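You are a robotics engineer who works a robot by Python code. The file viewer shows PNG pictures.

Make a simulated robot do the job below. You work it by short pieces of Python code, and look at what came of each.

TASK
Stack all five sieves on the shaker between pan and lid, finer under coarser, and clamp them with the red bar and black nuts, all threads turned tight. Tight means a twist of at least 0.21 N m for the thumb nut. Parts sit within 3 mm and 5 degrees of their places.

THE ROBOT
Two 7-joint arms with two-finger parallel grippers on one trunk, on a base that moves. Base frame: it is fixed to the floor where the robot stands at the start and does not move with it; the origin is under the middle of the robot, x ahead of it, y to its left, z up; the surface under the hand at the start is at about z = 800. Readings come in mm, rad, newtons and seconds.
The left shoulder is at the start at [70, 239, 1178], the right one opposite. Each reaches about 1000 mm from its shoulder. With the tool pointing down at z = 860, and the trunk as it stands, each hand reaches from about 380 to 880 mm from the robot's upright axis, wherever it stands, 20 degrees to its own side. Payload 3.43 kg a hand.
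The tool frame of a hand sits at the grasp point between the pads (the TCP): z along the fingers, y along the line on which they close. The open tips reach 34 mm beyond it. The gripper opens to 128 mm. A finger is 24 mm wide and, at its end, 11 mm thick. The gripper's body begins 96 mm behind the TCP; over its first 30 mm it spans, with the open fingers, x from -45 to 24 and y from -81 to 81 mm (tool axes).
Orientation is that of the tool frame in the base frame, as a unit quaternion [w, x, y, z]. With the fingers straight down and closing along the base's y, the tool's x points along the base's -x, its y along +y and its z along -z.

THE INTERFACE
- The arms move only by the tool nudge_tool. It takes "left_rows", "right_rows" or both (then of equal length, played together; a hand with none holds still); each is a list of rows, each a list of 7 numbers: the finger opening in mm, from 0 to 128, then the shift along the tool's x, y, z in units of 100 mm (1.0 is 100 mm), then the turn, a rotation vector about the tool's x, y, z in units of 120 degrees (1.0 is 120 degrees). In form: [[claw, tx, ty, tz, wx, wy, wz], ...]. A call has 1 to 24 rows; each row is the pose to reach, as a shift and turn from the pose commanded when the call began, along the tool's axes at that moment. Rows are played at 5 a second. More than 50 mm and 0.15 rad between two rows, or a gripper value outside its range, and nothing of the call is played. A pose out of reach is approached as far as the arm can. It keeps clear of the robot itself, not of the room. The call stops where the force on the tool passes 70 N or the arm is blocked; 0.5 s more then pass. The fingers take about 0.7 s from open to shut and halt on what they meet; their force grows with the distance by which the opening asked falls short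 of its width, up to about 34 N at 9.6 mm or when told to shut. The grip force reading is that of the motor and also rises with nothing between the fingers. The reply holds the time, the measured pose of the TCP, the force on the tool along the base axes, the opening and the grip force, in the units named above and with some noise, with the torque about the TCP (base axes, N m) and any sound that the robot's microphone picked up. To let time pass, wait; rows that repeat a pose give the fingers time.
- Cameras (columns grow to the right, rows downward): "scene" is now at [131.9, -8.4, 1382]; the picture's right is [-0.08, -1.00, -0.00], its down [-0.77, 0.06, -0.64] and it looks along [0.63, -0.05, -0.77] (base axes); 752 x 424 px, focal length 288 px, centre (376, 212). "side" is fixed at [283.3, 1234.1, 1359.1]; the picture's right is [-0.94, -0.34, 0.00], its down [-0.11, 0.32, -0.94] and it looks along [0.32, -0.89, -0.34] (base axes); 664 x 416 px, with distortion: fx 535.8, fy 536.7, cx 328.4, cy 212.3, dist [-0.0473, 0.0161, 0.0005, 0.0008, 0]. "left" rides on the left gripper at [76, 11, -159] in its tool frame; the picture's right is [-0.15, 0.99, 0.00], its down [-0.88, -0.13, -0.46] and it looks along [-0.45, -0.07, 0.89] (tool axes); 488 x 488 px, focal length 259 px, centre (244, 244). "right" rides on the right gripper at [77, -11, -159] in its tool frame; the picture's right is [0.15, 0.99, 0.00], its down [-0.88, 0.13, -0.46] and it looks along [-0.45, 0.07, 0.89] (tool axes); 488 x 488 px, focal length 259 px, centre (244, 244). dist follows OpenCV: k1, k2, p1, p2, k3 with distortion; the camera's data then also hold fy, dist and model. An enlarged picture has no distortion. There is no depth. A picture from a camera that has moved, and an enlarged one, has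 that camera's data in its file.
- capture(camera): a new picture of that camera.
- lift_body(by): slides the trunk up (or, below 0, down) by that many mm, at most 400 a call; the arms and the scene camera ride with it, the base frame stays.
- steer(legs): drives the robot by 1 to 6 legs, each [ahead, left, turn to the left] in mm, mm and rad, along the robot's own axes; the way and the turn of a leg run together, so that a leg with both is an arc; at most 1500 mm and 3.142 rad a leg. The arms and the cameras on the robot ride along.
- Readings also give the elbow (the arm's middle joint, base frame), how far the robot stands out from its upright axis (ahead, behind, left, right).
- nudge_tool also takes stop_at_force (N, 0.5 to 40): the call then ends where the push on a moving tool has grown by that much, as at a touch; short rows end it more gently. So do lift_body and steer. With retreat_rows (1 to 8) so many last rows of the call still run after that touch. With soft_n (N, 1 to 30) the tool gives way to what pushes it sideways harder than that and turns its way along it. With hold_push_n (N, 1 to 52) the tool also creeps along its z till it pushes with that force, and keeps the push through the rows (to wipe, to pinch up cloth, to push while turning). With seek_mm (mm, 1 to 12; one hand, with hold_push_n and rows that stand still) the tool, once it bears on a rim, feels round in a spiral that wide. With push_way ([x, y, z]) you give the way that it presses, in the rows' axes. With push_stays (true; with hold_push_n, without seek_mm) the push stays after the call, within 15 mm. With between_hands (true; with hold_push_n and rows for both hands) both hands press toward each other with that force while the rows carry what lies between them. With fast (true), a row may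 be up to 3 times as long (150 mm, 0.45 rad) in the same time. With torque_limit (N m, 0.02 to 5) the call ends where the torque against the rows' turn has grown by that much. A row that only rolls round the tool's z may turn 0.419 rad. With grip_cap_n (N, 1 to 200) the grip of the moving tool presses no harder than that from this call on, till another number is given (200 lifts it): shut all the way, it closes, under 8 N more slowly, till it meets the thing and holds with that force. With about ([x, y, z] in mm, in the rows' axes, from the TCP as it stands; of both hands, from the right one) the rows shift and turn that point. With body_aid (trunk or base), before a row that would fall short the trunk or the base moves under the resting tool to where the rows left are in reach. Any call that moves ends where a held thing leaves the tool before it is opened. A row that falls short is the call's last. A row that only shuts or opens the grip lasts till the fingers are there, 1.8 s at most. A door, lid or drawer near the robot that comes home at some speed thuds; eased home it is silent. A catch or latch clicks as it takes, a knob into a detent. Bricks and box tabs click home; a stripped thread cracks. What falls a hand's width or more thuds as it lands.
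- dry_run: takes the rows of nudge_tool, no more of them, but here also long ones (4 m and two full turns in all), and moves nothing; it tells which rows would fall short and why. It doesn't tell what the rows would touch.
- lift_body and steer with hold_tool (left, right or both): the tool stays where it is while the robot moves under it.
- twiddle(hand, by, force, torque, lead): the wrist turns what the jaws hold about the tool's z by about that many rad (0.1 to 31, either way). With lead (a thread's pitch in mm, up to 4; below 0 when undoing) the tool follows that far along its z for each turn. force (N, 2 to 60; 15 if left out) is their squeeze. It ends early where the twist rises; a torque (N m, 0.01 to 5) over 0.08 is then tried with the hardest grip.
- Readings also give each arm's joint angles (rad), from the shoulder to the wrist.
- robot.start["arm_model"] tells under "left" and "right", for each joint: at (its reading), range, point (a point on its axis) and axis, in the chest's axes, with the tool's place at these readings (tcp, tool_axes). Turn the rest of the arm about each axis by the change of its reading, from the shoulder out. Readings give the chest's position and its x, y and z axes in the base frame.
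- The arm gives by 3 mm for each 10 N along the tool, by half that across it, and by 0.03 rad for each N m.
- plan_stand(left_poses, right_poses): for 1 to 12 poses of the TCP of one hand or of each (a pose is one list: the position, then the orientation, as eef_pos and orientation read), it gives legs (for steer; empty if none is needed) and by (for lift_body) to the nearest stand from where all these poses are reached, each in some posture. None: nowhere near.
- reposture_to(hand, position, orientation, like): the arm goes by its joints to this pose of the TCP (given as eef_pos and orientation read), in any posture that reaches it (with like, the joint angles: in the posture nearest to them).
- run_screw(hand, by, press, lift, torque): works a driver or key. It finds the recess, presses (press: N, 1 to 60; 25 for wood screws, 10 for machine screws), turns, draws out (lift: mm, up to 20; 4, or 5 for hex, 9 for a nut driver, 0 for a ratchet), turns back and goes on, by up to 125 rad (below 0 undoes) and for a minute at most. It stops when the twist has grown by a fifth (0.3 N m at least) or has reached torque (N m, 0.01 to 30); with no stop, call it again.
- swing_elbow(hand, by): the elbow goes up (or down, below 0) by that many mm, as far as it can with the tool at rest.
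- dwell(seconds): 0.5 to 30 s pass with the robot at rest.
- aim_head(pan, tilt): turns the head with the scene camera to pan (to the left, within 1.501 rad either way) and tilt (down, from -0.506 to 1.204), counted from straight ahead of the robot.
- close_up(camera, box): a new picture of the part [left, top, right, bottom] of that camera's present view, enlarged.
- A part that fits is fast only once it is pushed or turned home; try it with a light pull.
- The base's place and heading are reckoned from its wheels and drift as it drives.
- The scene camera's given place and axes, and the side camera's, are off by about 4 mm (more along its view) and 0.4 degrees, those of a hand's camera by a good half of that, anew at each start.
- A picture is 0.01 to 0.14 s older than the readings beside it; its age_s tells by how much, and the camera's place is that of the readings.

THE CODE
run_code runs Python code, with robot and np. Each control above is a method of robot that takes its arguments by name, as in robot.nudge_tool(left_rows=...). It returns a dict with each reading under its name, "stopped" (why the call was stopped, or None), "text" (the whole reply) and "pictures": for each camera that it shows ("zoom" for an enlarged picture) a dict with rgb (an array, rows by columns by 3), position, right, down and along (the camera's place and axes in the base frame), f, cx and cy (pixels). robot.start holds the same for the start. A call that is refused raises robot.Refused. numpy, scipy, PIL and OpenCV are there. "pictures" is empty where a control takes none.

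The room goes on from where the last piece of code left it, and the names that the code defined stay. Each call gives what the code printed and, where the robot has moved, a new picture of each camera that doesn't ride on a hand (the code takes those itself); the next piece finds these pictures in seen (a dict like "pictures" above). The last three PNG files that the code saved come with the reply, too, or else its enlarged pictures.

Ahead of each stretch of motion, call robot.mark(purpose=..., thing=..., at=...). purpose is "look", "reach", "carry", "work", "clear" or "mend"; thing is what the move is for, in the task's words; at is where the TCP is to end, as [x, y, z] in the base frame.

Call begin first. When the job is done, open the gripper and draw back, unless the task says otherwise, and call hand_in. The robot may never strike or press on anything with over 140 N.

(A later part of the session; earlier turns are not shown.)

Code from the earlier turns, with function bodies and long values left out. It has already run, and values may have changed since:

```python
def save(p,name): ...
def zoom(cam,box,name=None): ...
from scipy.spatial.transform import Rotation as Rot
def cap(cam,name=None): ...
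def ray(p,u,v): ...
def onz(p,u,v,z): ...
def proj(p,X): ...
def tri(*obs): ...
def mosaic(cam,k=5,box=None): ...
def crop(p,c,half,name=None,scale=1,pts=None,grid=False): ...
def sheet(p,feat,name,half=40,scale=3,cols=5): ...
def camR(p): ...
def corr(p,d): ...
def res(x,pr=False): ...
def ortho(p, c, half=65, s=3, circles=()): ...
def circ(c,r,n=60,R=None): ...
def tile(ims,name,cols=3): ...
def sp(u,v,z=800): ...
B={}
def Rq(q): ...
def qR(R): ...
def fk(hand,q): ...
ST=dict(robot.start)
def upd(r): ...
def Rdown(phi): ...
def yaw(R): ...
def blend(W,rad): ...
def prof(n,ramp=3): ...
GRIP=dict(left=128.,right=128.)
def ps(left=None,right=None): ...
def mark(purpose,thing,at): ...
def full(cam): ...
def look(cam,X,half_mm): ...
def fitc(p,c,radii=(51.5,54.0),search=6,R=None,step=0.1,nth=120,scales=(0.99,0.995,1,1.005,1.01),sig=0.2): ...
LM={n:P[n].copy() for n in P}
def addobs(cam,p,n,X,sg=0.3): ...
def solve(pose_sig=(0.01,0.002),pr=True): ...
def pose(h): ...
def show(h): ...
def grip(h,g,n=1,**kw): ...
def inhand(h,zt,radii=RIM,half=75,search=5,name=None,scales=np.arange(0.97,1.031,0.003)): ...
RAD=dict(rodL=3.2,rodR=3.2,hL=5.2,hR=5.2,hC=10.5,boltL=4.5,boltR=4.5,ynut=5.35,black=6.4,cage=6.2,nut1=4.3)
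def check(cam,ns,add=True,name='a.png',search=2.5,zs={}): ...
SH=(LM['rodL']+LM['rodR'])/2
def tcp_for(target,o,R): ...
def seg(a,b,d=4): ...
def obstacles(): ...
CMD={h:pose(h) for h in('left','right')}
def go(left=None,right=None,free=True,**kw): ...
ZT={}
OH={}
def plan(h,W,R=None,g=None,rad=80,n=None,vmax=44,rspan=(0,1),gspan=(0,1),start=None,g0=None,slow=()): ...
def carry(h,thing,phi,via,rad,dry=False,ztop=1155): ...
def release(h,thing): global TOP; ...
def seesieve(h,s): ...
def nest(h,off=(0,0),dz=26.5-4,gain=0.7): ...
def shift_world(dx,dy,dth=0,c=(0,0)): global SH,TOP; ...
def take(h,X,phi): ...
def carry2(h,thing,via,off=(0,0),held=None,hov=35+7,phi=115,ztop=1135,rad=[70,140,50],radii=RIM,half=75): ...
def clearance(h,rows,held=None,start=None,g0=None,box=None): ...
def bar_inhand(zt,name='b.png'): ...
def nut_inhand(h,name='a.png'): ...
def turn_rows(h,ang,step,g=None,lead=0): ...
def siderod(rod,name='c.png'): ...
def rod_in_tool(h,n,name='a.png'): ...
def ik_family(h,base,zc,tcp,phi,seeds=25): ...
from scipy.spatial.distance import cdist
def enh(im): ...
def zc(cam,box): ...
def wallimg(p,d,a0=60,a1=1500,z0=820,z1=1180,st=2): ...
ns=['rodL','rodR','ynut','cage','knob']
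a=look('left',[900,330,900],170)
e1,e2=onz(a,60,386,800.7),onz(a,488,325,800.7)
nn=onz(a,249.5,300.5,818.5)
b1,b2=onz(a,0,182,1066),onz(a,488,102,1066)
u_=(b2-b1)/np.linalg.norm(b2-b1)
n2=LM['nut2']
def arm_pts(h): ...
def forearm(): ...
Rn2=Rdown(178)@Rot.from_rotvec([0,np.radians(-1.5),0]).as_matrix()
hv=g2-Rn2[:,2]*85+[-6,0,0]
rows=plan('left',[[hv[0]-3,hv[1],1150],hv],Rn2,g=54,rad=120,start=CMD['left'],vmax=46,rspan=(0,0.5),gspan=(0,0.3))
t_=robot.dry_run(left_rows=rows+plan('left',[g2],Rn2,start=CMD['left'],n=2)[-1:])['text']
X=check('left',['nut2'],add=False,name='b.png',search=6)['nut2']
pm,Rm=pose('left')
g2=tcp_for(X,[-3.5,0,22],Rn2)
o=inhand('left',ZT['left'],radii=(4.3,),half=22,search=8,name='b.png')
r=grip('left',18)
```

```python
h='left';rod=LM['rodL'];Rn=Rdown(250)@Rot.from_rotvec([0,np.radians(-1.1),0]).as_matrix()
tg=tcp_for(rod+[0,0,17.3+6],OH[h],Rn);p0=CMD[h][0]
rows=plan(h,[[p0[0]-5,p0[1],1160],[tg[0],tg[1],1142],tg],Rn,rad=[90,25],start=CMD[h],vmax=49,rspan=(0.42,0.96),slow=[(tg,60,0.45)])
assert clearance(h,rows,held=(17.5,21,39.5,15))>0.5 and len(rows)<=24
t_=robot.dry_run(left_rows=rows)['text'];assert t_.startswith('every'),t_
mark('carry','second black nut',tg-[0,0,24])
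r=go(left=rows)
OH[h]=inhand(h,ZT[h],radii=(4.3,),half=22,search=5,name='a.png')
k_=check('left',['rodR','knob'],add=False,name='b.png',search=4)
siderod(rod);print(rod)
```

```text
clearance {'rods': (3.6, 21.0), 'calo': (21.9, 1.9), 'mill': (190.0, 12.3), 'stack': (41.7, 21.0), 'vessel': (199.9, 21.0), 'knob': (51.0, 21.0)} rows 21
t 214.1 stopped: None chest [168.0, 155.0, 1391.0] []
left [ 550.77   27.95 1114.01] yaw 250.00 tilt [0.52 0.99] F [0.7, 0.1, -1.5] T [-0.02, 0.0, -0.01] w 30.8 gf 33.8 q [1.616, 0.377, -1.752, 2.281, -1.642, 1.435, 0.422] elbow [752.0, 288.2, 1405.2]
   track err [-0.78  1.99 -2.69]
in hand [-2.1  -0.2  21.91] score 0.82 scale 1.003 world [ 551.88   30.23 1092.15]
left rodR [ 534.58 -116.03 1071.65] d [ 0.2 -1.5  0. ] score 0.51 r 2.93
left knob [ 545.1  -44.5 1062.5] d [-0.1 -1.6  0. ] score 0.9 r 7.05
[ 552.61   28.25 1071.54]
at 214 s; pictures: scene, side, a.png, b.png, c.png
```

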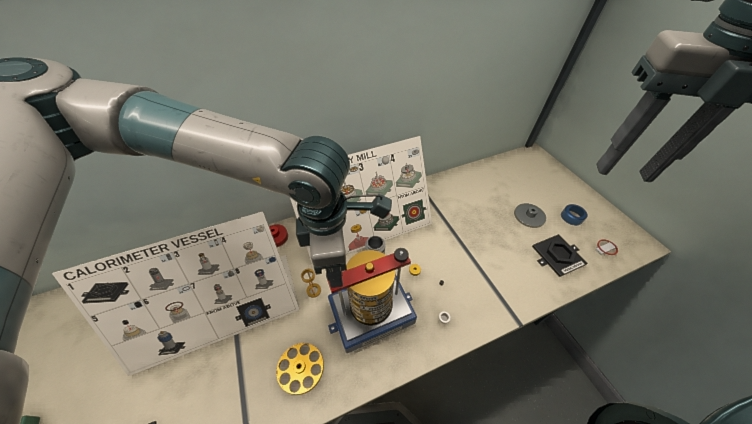

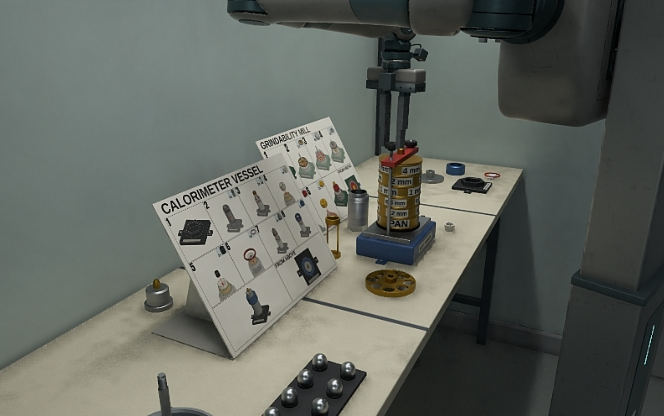

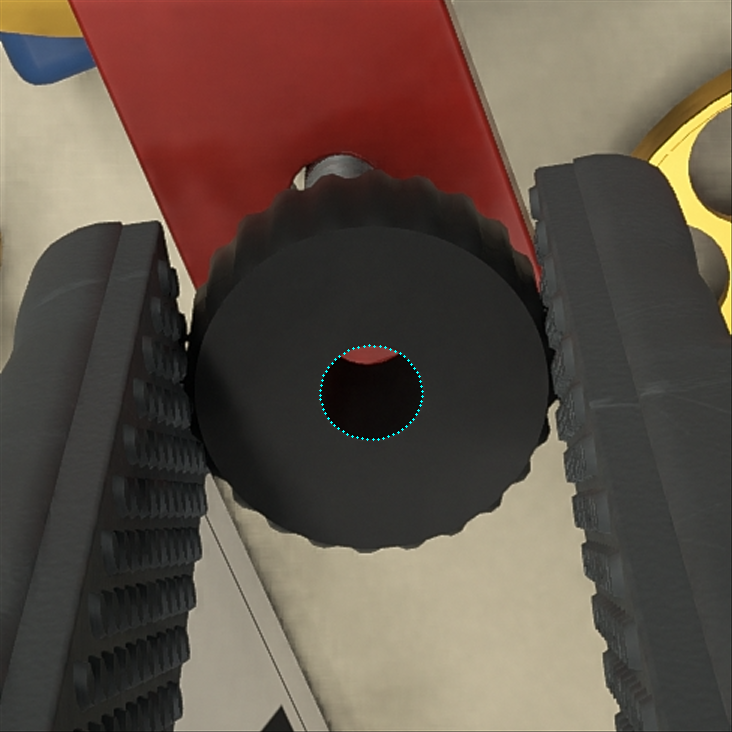

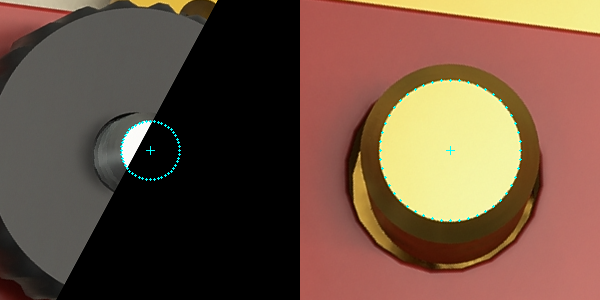

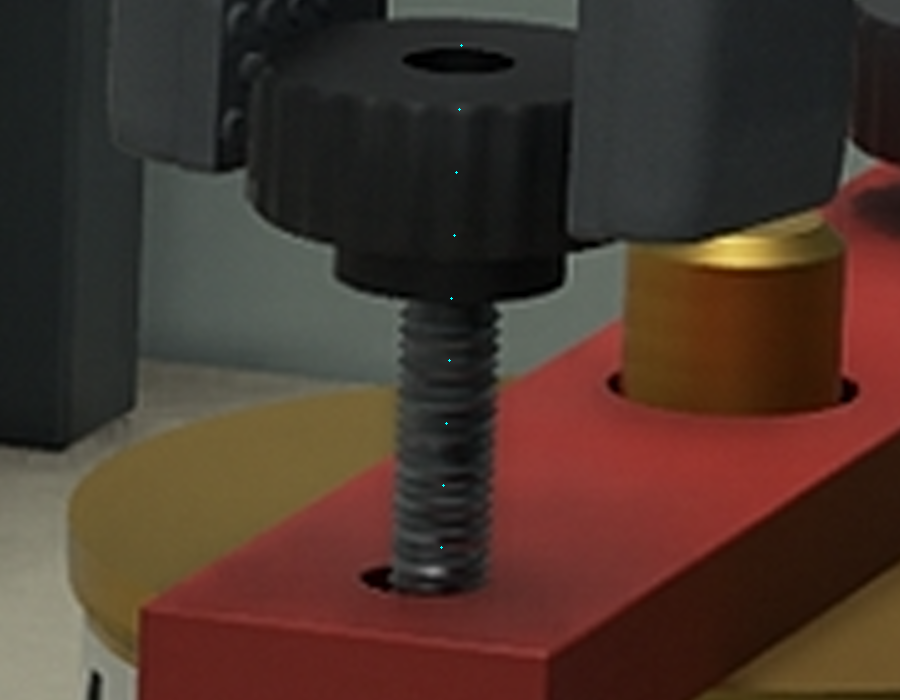

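```python
p,R=pose(h)
r=go(left=plan(h,[p+[0.55,-3.0,-0.3],p+[0.55,-3.0,-24]],R,rad=0.8,n=12,slow=[(p,8,0.5)]),stop_at_force=5)
o=inhand(h,ZT[h],radii=(14.9,),half=22,search=5,name='a.png')
k_=check('left',['knob'],add=False,name=None,search=4)
siderod(rod)
```

```text
t 217.2 stopped: stopped in row 12 (left hand): the force on the tool changed by as much as was asked; the commanded pose now lies on the row's line, as far along as the tool got chest [167.8, 154.9, 1390.9] ["stopped in row 12 (left hand): the force on the tool changed by as much as was asked; the commanded pose now lies on the row's line, as far along as the tool got"]
left [ 551.66   24.64 1092.07] yaw 249.96 tilt [0.39 1.1 ] F [-0.8, 0.9, -1.6] T [0.06, 0.03, 0.01] w 30.8 gf 34.3 q [1.58, 0.368, -1.777, 2.262, -1.688, 1.428, 0.417] elbow [755.2, 286.2, 1389.2]
in hand [-2.1  -0.2  21.91] score 0.56 scale 1.003 world [ 552.72   26.96 1070.21]
left knob [ 544.9  -44.2 1062.5] d [-0.3 -1.3  0. ] score 0.92 r 6.98
at 217 s; pictures: scene, side, a.png, c.png
```

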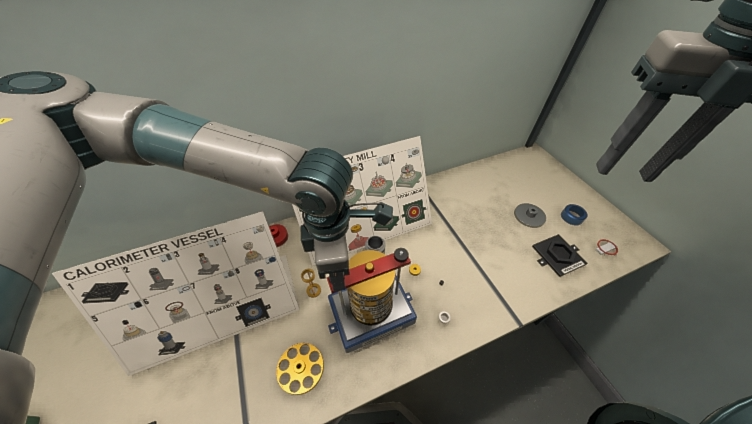

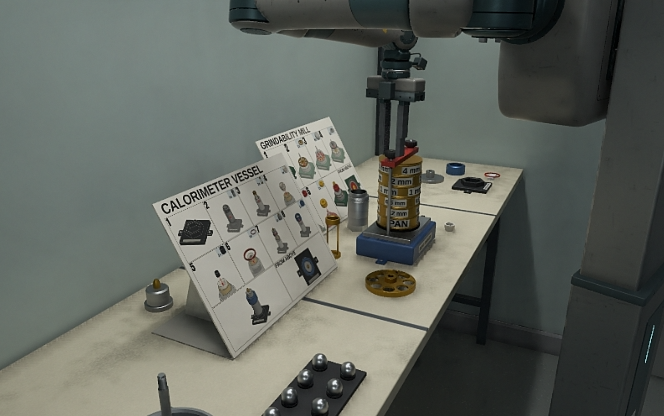

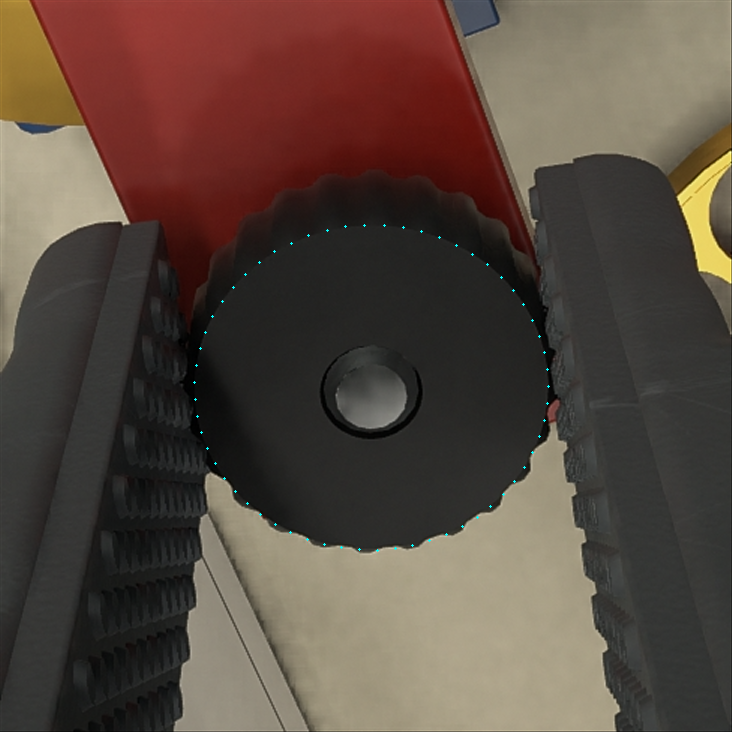

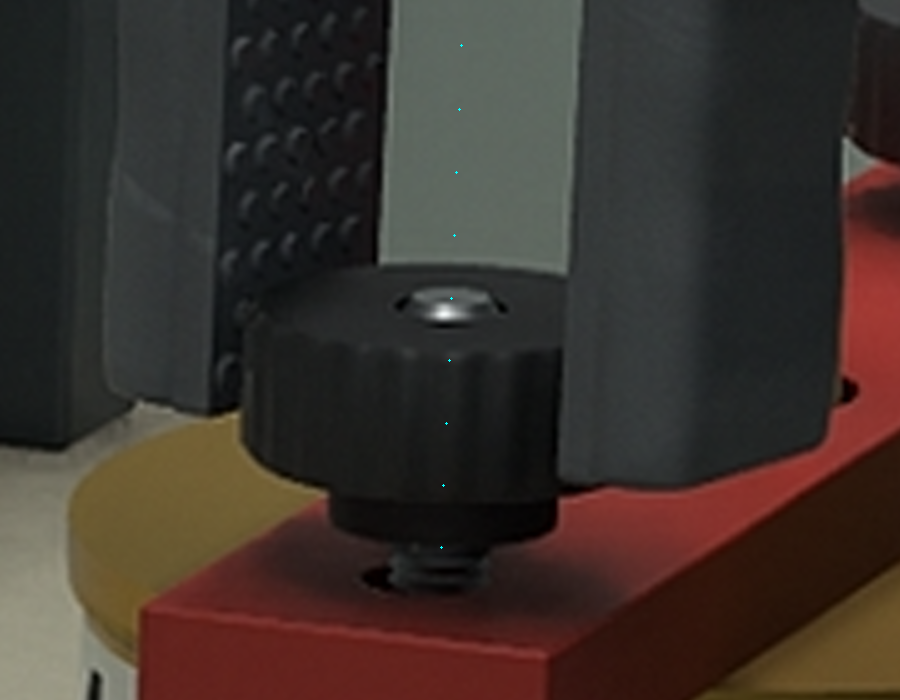

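```python
mark('work','second black nut',[rod[0],rod[1],1088])
p,R=pose(h);ax=R.T@np.array([0,0,-1.]);ab=[-2.1,-0.2,21.9]
def axrows(ang,n): return [[18.,0,0,0]+[float(v) for v in ax*ang*(i+1)/n/np.radians(120)] for i in range(n)]
try: r=go(left=axrows(2.9,11),hold_push_n=4,about=ab,torque_limit=0.2)
except robot.Refused as e:
    print('refused',e);r=go(left=axrows(2.9,20),hold_push_n=4,about=ab,torque_limit=0.2)
X=rod_in_tool('left','rodL');siderod(rod)
```

```text
t 220.0 stopped: None chest [166.3, 156.1, 1391.5] []
left [ 552.89   32.18 1094.21] yaw 83.79 tilt [-0.03 -0.78] F [-0.7, 7.2, 3.6] T [0.28, -0.01, 0.02] w 30.8 gf 33.6 q [1.655, 0.382, -1.864, 2.288, -1.698, 1.312, -2.473] elbow [751.5, 291.4, 1415.7]
left rodL [ 552.21   28.95 1071.54] d [-0.4  0.7  0. ] score 0.96 r 3.05
rod in tool [-2.98 -0.35 22.72]
at 220 s; pictures: scene, side, a.png, c.png
```

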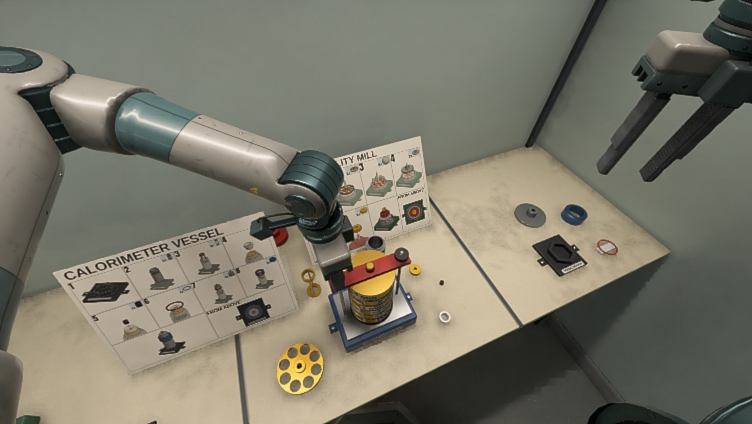

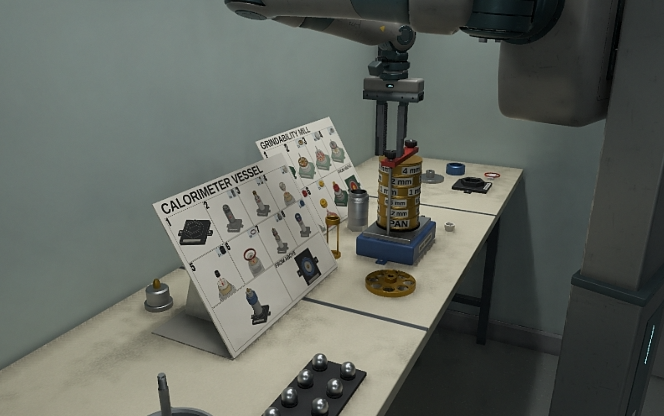

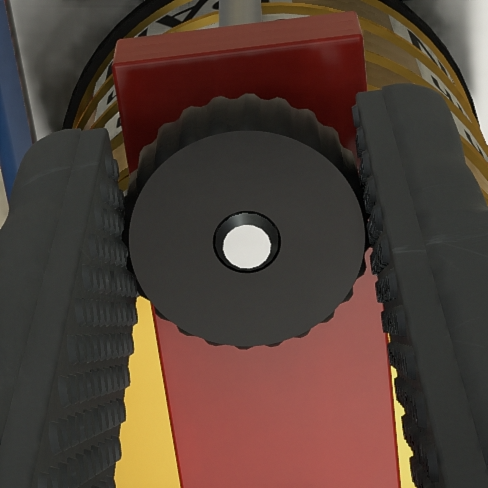

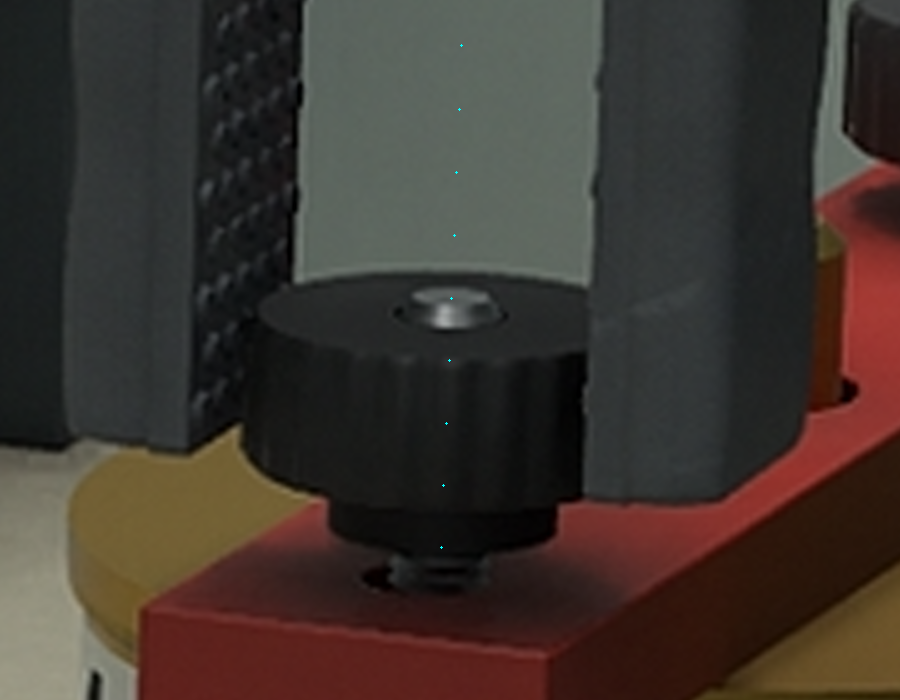

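```python
Rc=Rot.from_rotvec([0,0,-2.9]).as_matrix()@R;pc=np.array([553.2,29.8,1092.8]);tgt=np.array([552.4,27.4,1092.5])
rv=Rot.from_matrix(Rc.T@Rdown(250)).as_rotvec();dp=Rc.T@(tgt-pc)/100;print(rv,dp);assert rv[2]<0
rows=[[44.,0,0,0,0,0,0]]+[[44.]+[float(v) for v in dp*min(1,u*4)]+[float(v) for v in rv*u/np.radians(120)] for u in prof(10,2)]
r=go(left=rows);CMD[h]=pose(h)
X=rod_in_tool('left','rodL')
```

```text
[-0.03  0.   -2.9 ] [-0.02 -0.01  0.  ]
t 223.9 stopped: None chest [169.5, 155.0, 1387.1] []
left [ 554.15   25.98 1091.6 ] yaw 250.08 tilt [ 0.   -0.07] F [-0.1, -0.1, 0.6] T [-0.01, -0.02, 0.01] w 43.9 gf 0.0 q [1.529, 0.396, -1.716, 2.272, -1.707, 1.473, 0.407] elbow [752.3, 295.3, 1367.4]
   track err [ 2.06 -3.81 -2.29]
left rodL [ 553.81   26.55 1071.54] d [ 1.2 -1.7  0. ] score 0.51 r 2.99
rod in tool [-0.45  0.52 20.07]
at 224 s; pictures: scene, side, a.png
```

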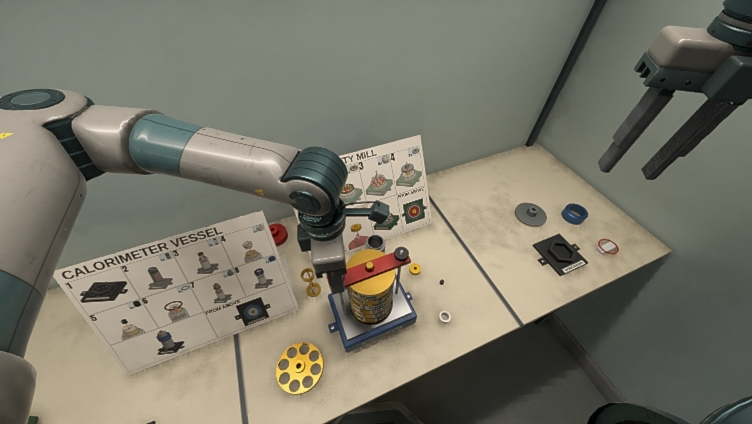

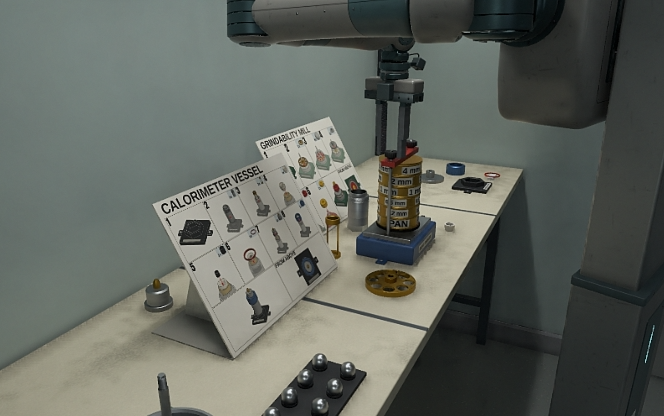

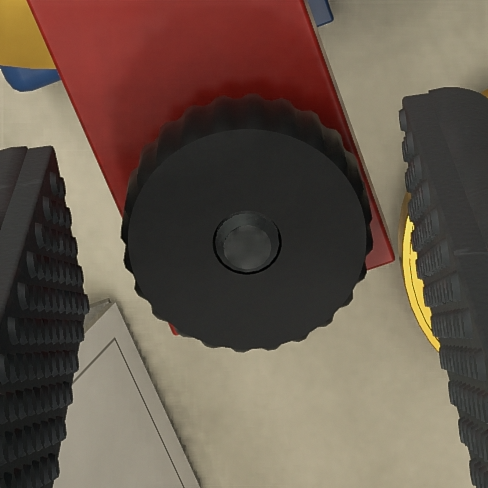

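```python
r=upd(robot.twiddle(hand='left',by=26,force=15,torque=0.3,lead=1.25));print(r['stopped']);print(r['text'])
show('left');X=rod_in_tool('left','rodL');siderod(rod)
save(look('side',[SH[0],SH[1],1050],70),'b.png')
```

```text
the twist at the wrist rose to the torque asked for
clock: 286.8
left_eef_pos: [553.4, 27.3, 1088.2]
left_orientation: [-0.001, 0.268, 0.963, -0.003]
left_contact_force: [0.6, 0.0, -0.7]
left_mean force: [0.91, -1.03, -0.57]
left_wrist_torque: [0.0, 0.0, 0.0]
left_grip_width: 47.0
left_finger_force: 0.0
left_joint angles: [1.3, 0.408, -1.477, 2.274, -1.773, 1.71, -1.41]
left_elbow: [743.0, 307.4, 1279.7]
right_eef_pos: [373.5, -381.3, 1336.7]
right_orientation: [-0.003, 0.924, -0.383, 0.001]
right_contact_force: [-0.4, -0.1, -0.2]
right_mean force: [0.19, 0.5, 0.21]
right_wrist_torque: [0.01, -0.04, 0.01]
right_grip_width: 47.3
right_finger_force: 0.0
right_joint angles: [2.534, 1.246, -2.135, 2.171, -1.138, 1.707, 1.223]
right_elbow: [55.5, -493.1, 1513.8]
trunk travel left (down, up): [-868.0, 72.0]
robot x, y, heading: [166.5, 159.8, -0.433]
stands out: [540.0, 299.0, 447.0, 719.0]
chest position: [169.3, 155.0, 1387.2]
chest axes: [[0.9064, -0.4224, -0.0031], [0.4224, 0.9064, 0.0013], [0.0022, -0.0025, 1.0]]
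head pan, tilt: [-0.08, 0.878]
fingers rolled: 23.754
strokes: 10
stopped: the twist at the wrist rose to the torque asked for
left [ 553.42   27.48 1087.54] yaw 148.95 tilt [-0.31 -0.32] F [0.6, 0.0, -0.7] T [0.0, 0.0, 0.0] w 47.0 gf 0.0 q [1.3, 0.408, -1.477, 2.274, -1.773, 1.71, -1.41] elbow [743.0, 307.4, 1279.7]
left rodL [ 552.01   27.55 1071.54] d [-0.6 -0.7  0. ] score 0.87 r 2.99
rod in tool [ 1.22 -0.54 16.01]
at 287 s; pictures: scene, side, a.png, c.png, b.png
```

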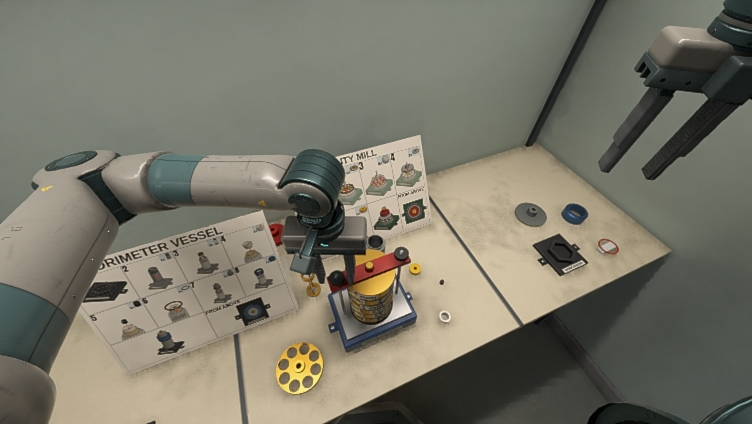

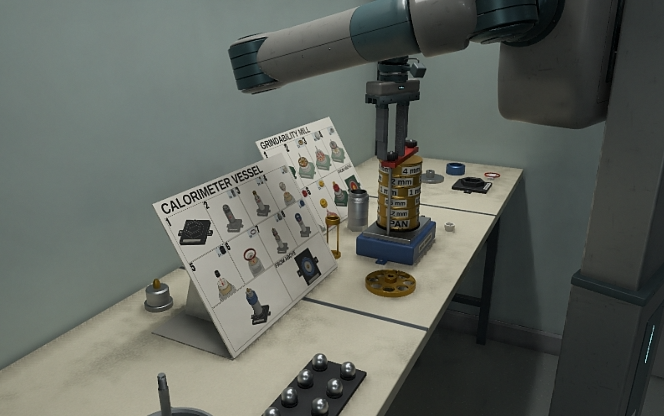

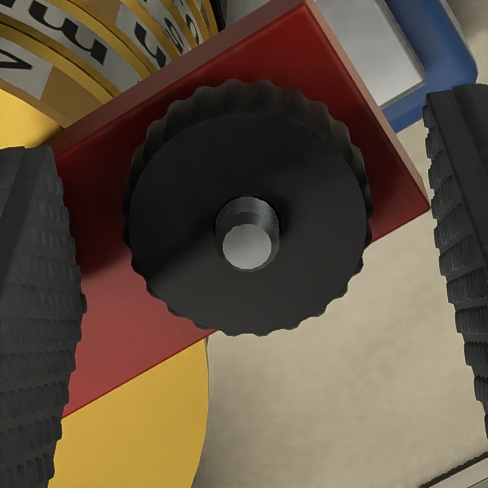

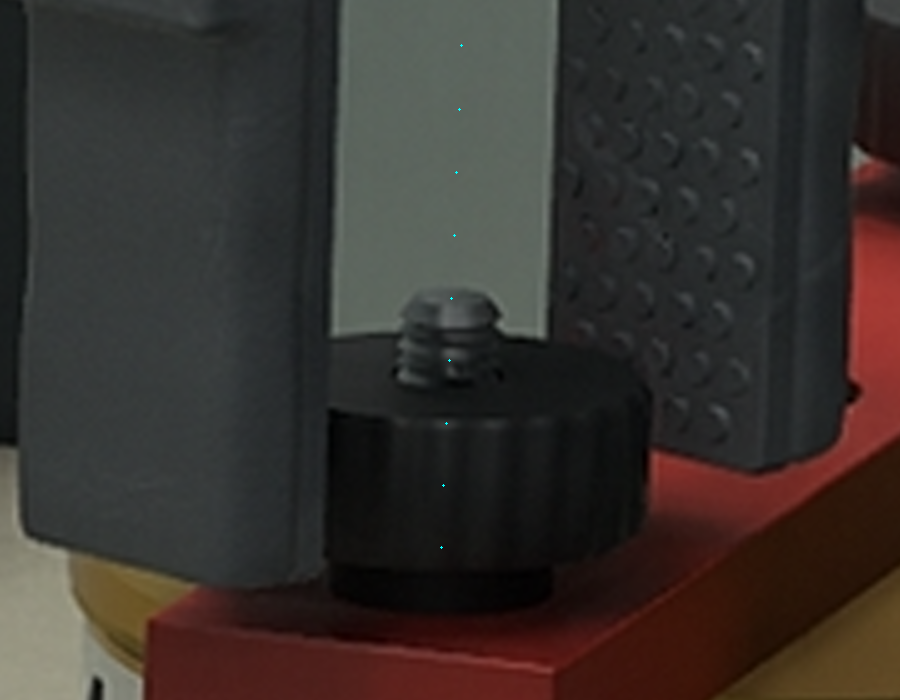

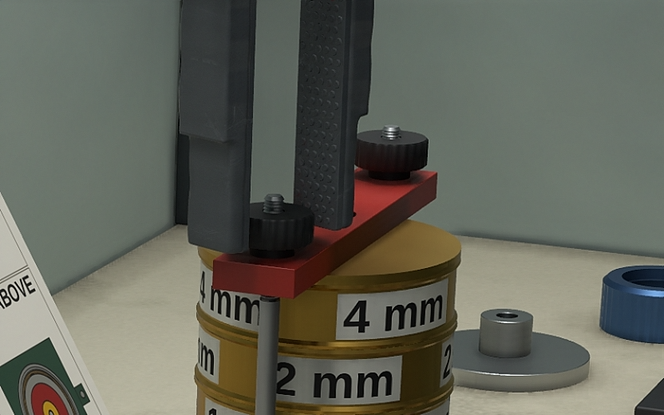

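```python
GRIP[h]=47.;pm,Rm=pose(h);CMD[h]=(pm+[0,-0.3,0],Rot.from_matrix([Rm,Rdown(yaw(Rm)),Rdown(yaw(Rm))]).mean().as_matrix())
rod=LM['rodR'];p0=CMD[h][0];tg=np.array([rod[0]+0.4,rod[1]-1.4,1088.5])
rows=plan(h,[[p0[0],p0[1],1128],[tg[0],tg[1],1128],tg],240,g=47,rad=[22,22],start=CMD[h],vmax=40,rspan=(0.05,0.95))
assert clearance(h,rows)>5
t_=robot.dry_run(left_rows=rows)['text'];assert t_.startswith('every'),t_
mark('reach','first black nut',tg)
r=go(left=rows)
X=rod_in_tool('left','rodR');siderod(rod)
```

```text
clearance {'rods': (17.8, 4.5), 'calo': (185.5, 0.0), 'mill': (263.1, 16.0), 'stack': (16.5, 0.0), 'vessel': (159.5, 16.0), 'knob': (18.1, 1.2)} rows 16
t 290.7 stopped: None chest [167.9, 153.0, 1388.9] []
left [ 535.58 -116.48 1089.14] yaw 239.95 tilt [-0.   -0.32] F [0.5, 0.3, -0.1] T [0.02, -0.03, -0.04] w 47.0 gf 0.0 q [1.323, 0.089, -1.48, 1.902, -1.789, 1.707, 0.126] elbow [706.0, 176.5, 1287.5]
   track err [ 0.8  -0.54  0.64]
left rodR [ 536.08 -116.33 1071.65] d [ 1.7 -1.8  0. ] score 0.92 r 2.99
rod in tool [-0.46 -0.31 17.49]
at 291 s; pictures: scene, side, a.png, c.png
```

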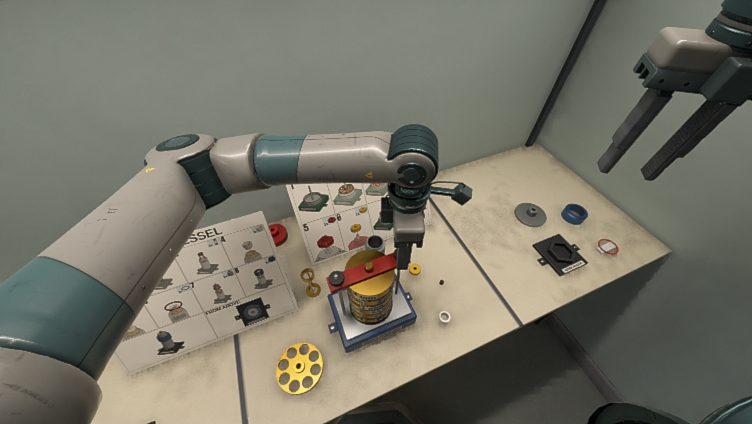

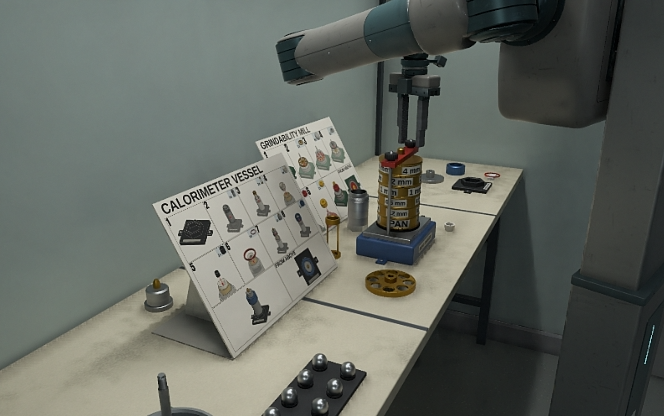

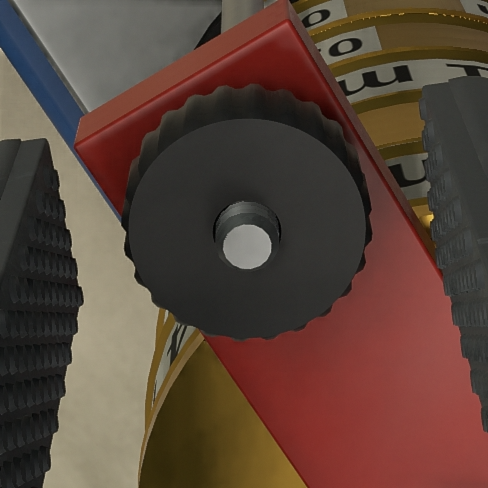

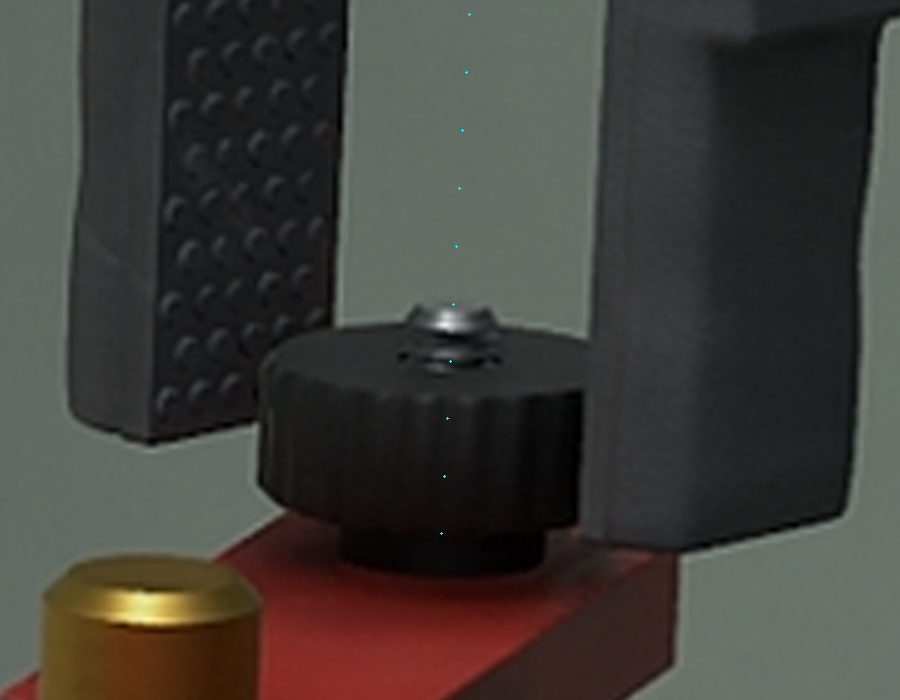

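```python
mark('work','first black nut',tg-[0,0,1])
r=upd(robot.twiddle(hand='left',by=8,force=15,torque=0.3,lead=1.25));print(r['stopped']);print([l for l in r['text'].split('\n') if not l.startswith(('left_','right_','chest'))])
show('left');X=rod_in_tool('left','rodR');siderod(rod)
siderod(LM['rodL'],'b.png')
```

```text
the twist at the wrist rose to the torque asked for
['clock: 326.1', 'trunk travel left (down, up): [-869.0, 71.0]', 'robot x, y, heading: [166.5, 159.8, -0.433]', 'stands out: [567.0, 299.0, 312.0, 720.0]', 'head pan, tilt: [-0.08, 0.878]', 'fingers rolled: 5.952', 'strokes: 8', 'stopped: the twist at the wrist rose to the torque asked for']
left [ 534.94 -115.2  1087.68] yaw 236.15 tilt [-0.48 -0.07] F [0.4, 0.3, 0.2] T [0.0, 0.0, -0.04] w 48.8 gf 0.0 q [1.368, 0.093, -1.531, 1.895, -1.752, 1.648, 0.066] elbow [713.5, 173.0, 1306.3]
left rodR [ 534.28 -115.43 1071.65] d [-0.1 -0.9  0. ] score 0.92 r 2.99
rod in tool [ 0.47  0.32 16.04]
at 326 s; pictures: scene, side, a.png, c.png, b.png
```

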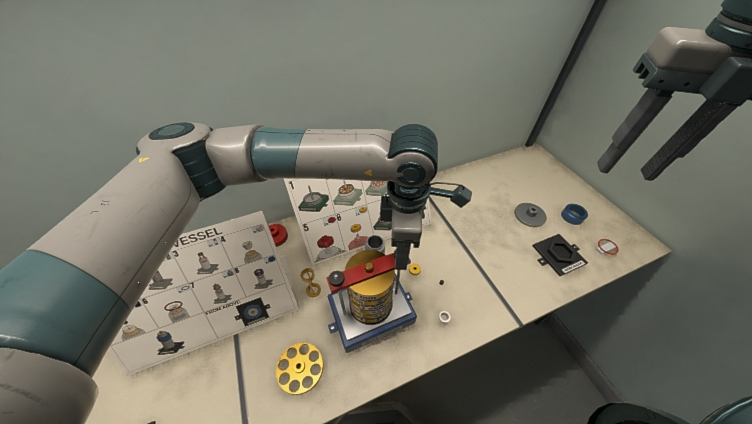

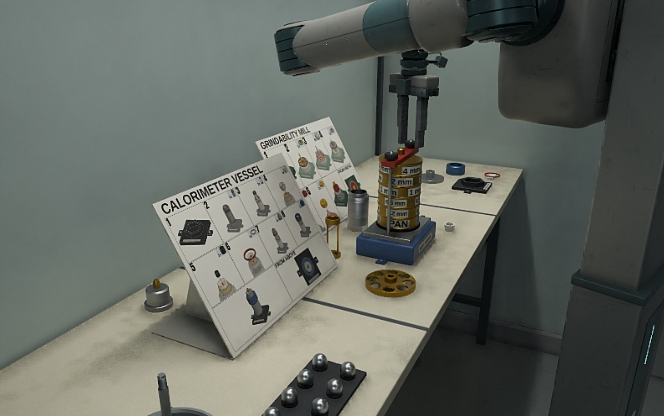

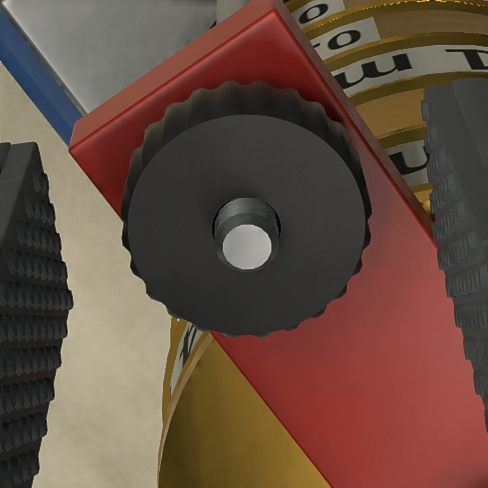

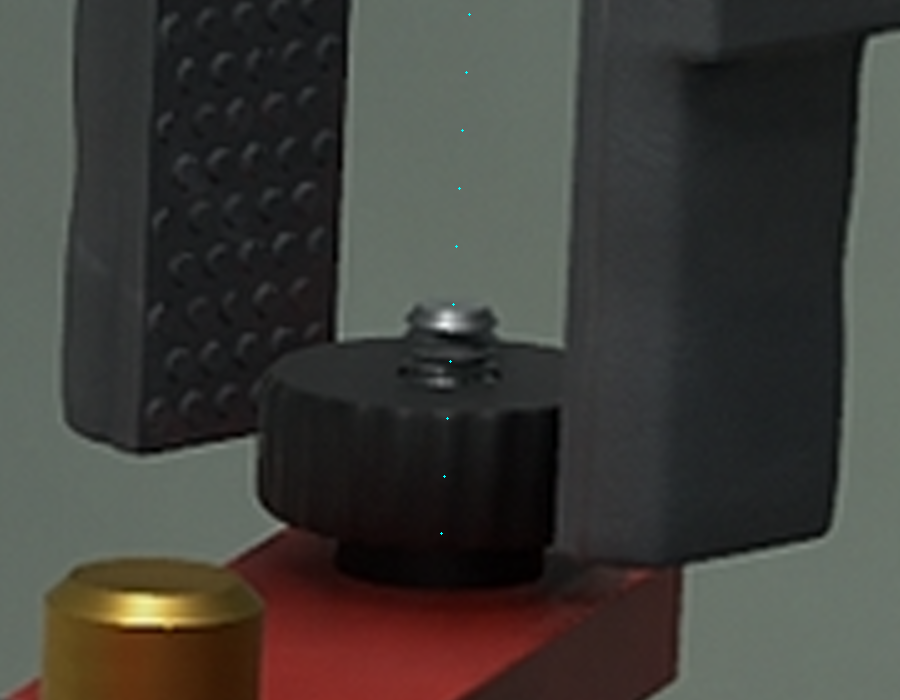

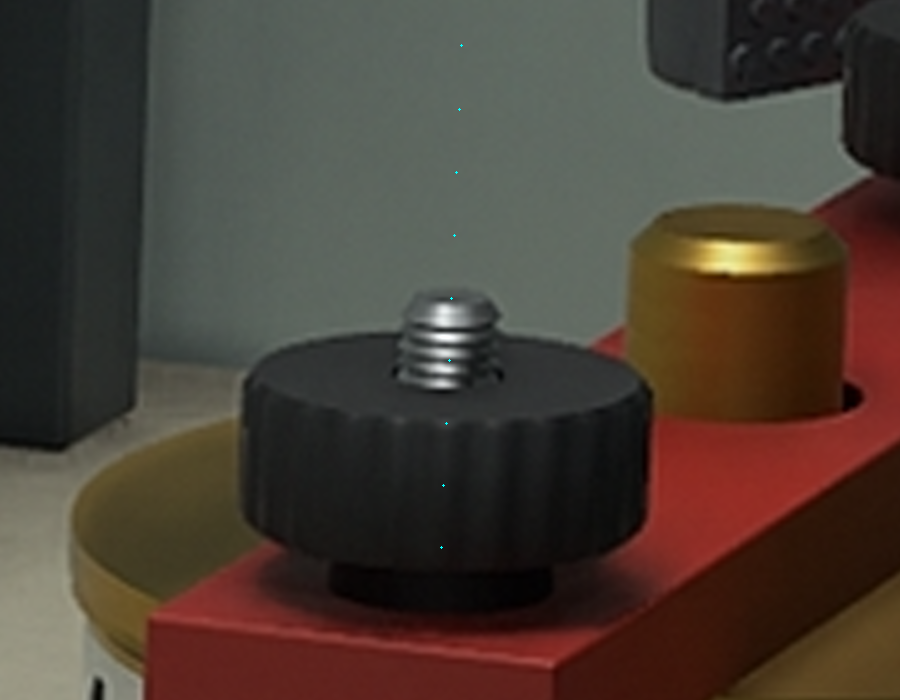

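```python
CMD[h]=pose(h)
r=grip(h,18,grip_cap_n=200);y0=yaw(pose(h)[1])
r=go(left=turn_rows(h,0.14,0.007),torque_limit=0.3)
print('turned deg',y0-yaw(pose(h)[1]))
```

```text
t 326.7 stopped: None chest [168.1, 152.9, 1388.9] []
left [ 534.55 -114.99 1087.83] yaw 236.21 tilt [-0.49 -0.02] F [0.7, -0.3, 1.5] T [0.06, 0.16, 0.02] w 30.7 gf 34.0 q [1.368, 0.093, -1.531, 1.897, -1.752, 1.649, 0.068] elbow [713.5, 173.0, 1306.3]
t 331.3 stopped: stopped in row 12 (left hand): the torque grew by the amount asked; the commanded pose is now the measured one chest [167.8, 153.2, 1388.9] ['stopped in row 12 (left hand): the torque grew by the amount asked; the commanded pose is now the measured one']
left [ 535.11 -115.46 1087.73] yaw 232.71 tilt [-0.57 -0.12] F [-0.9, 0.3, -0.3] T [-0.13, 0.04, 0.01] w 30.7 gf 33.7 q [1.372, 0.094, -1.534, 1.897, -1.751, 1.642, 0.007] elbow [713.7, 177.0, 1302.6]
turned deg 3.502122778539132
at 331 s; pictures: scene, side
```

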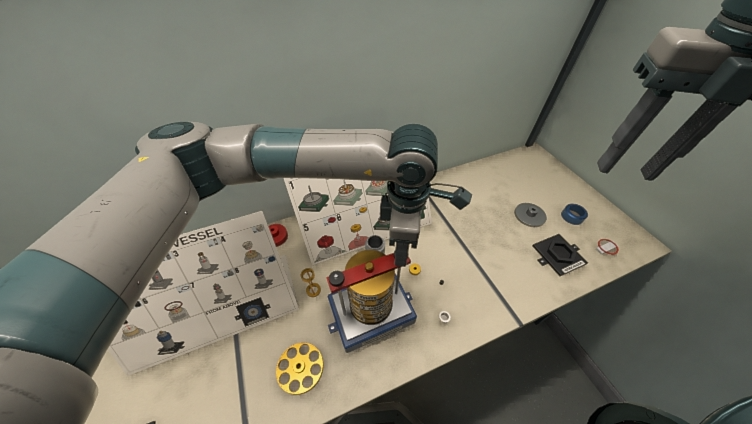

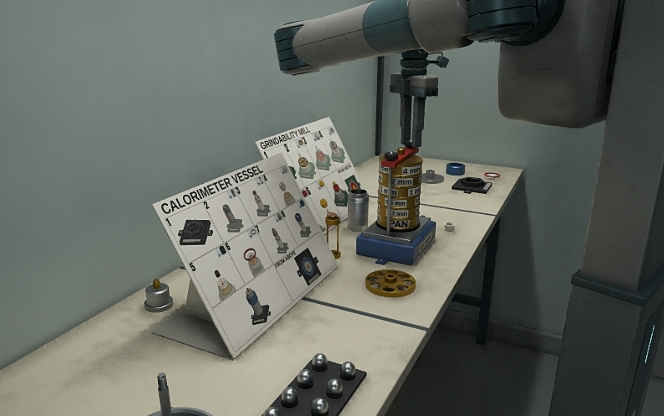

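```python
mark('clear','first black nut',pose(h)[0]+[0,0,40])
r=grip(h,48)
pm,Rm=pose(h);CMD[h]=(pm,Rm)
rod=LM['rodL'];p0=pm;tg=np.array([rod[0]+0.4,rod[1]-1.3,1088])
rows=plan(h,[[p0[0],p0[1],1128],[tg[0],tg[1],1128],tg],233,g=48,rad=[22,22],start=CMD[h],vmax=36,rspan=(0.05,0.9))
assert clearance(h,rows)>5
mark('reach','second black nut',tg)
r=go(left=rows)
X=rod_in_tool('left','rodL')
```

```text
t 331.8 stopped: None chest [168.1, 152.9, 1388.9] []
left [ 535.44 -115.88 1087.37] yaw 232.72 tilt [-0.66  0.02] F [0.1, -0.5, -0.1] T [-0.01, 0.01, 0.0] w 47.8 gf 0.1 q [1.372, 0.094, -1.532, 1.895, -1.749, 1.642, 0.005] elbow [713.7, 177.0, 1302.6]
clearance {'rods': (18.5, 0.0), 'calo': (197.1, 9.0), 'mill': (261.9, 0.0), 'stack': (16.2, 0.0), 'vessel': (157.8, 0.0), 'knob': (32.3, 5.1)} rows 9
t 334.2 stopped: None chest [166.9, 154.9, 1388.8] []
left [ 553.58   27.6  1089.09] yaw 233.06 tilt [ 0.11 -0.  ] F [0.0, 0.6, 0.0] T [-0.03, -0.08, 0.05] w 47.8 gf 0.0 q [1.344, 0.403, -1.525, 2.276, -1.763, 1.672, 0.077] elbow [745.0, 303.4, 1299.9]
   track err [0.57 0.65 1.09]
left rodL [ 554.11   27.35 1071.54] d [ 1.5 -0.9  0. ] score 0.92 r 3.02
rod in tool [-0.1  -0.54 17.55]
at 334 s; pictures: scene, side, a.png
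```

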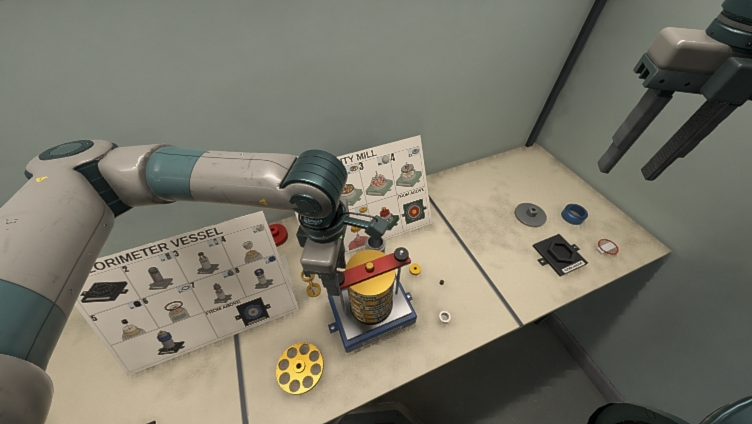

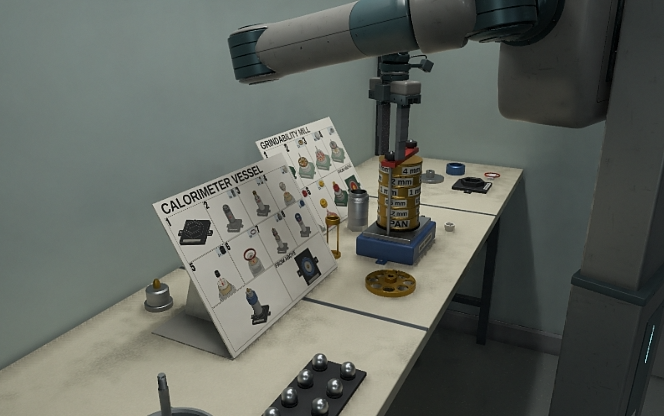

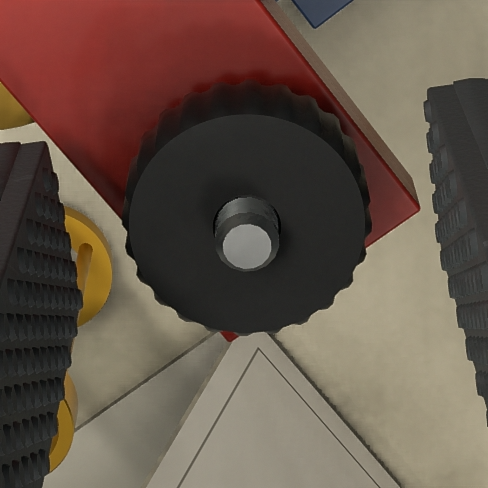

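```python
mark('work','second black nut',pose(h)[0])
r=grip(h,18);y0=yaw(pose(h)[1])
r=go(left=turn_rows(h,0.19,0.008),torque_limit=0.3)
print('turned deg',y0-yaw(pose(h)[1]))
```

```text
t 334.8 stopped: None chest [166.9, 154.7, 1388.8] []
left [ 553.72   27.32 1089.01] yaw 233.07 tilt [0.1  0.04] F [1.2, -0.2, 0.5] T [0.05, 0.15, 0.01] w 30.0 gf 34.0 q [1.344, 0.403, -1.525, 2.274, -1.761, 1.672, 0.077] elbow [745.0, 303.4, 1299.9]
t 336.1 stopped: stopped in row 4 (left hand): the torque grew by the amount asked; the commanded pose is now the measured one chest [166.8, 154.9, 1388.8] ['stopped in row 4 (left hand): the torque grew by the amount asked; the commanded pose is now the measured one']
left [ 552.43   26.5  1089.47] yaw 232.75 tilt [ 0.1 -0. ] F [-1.5, -0.3, 0.0] T [-0.17, -0.17, 0.04] w 30.0 gf 33.6 q [1.344, 0.403, -1.525, 2.274, -1.761, 1.672, 0.072] elbow [749.4, 302.1, 1296.7]
turned deg 0.32144702750852616
at 336 s; pictures: scene, side
```

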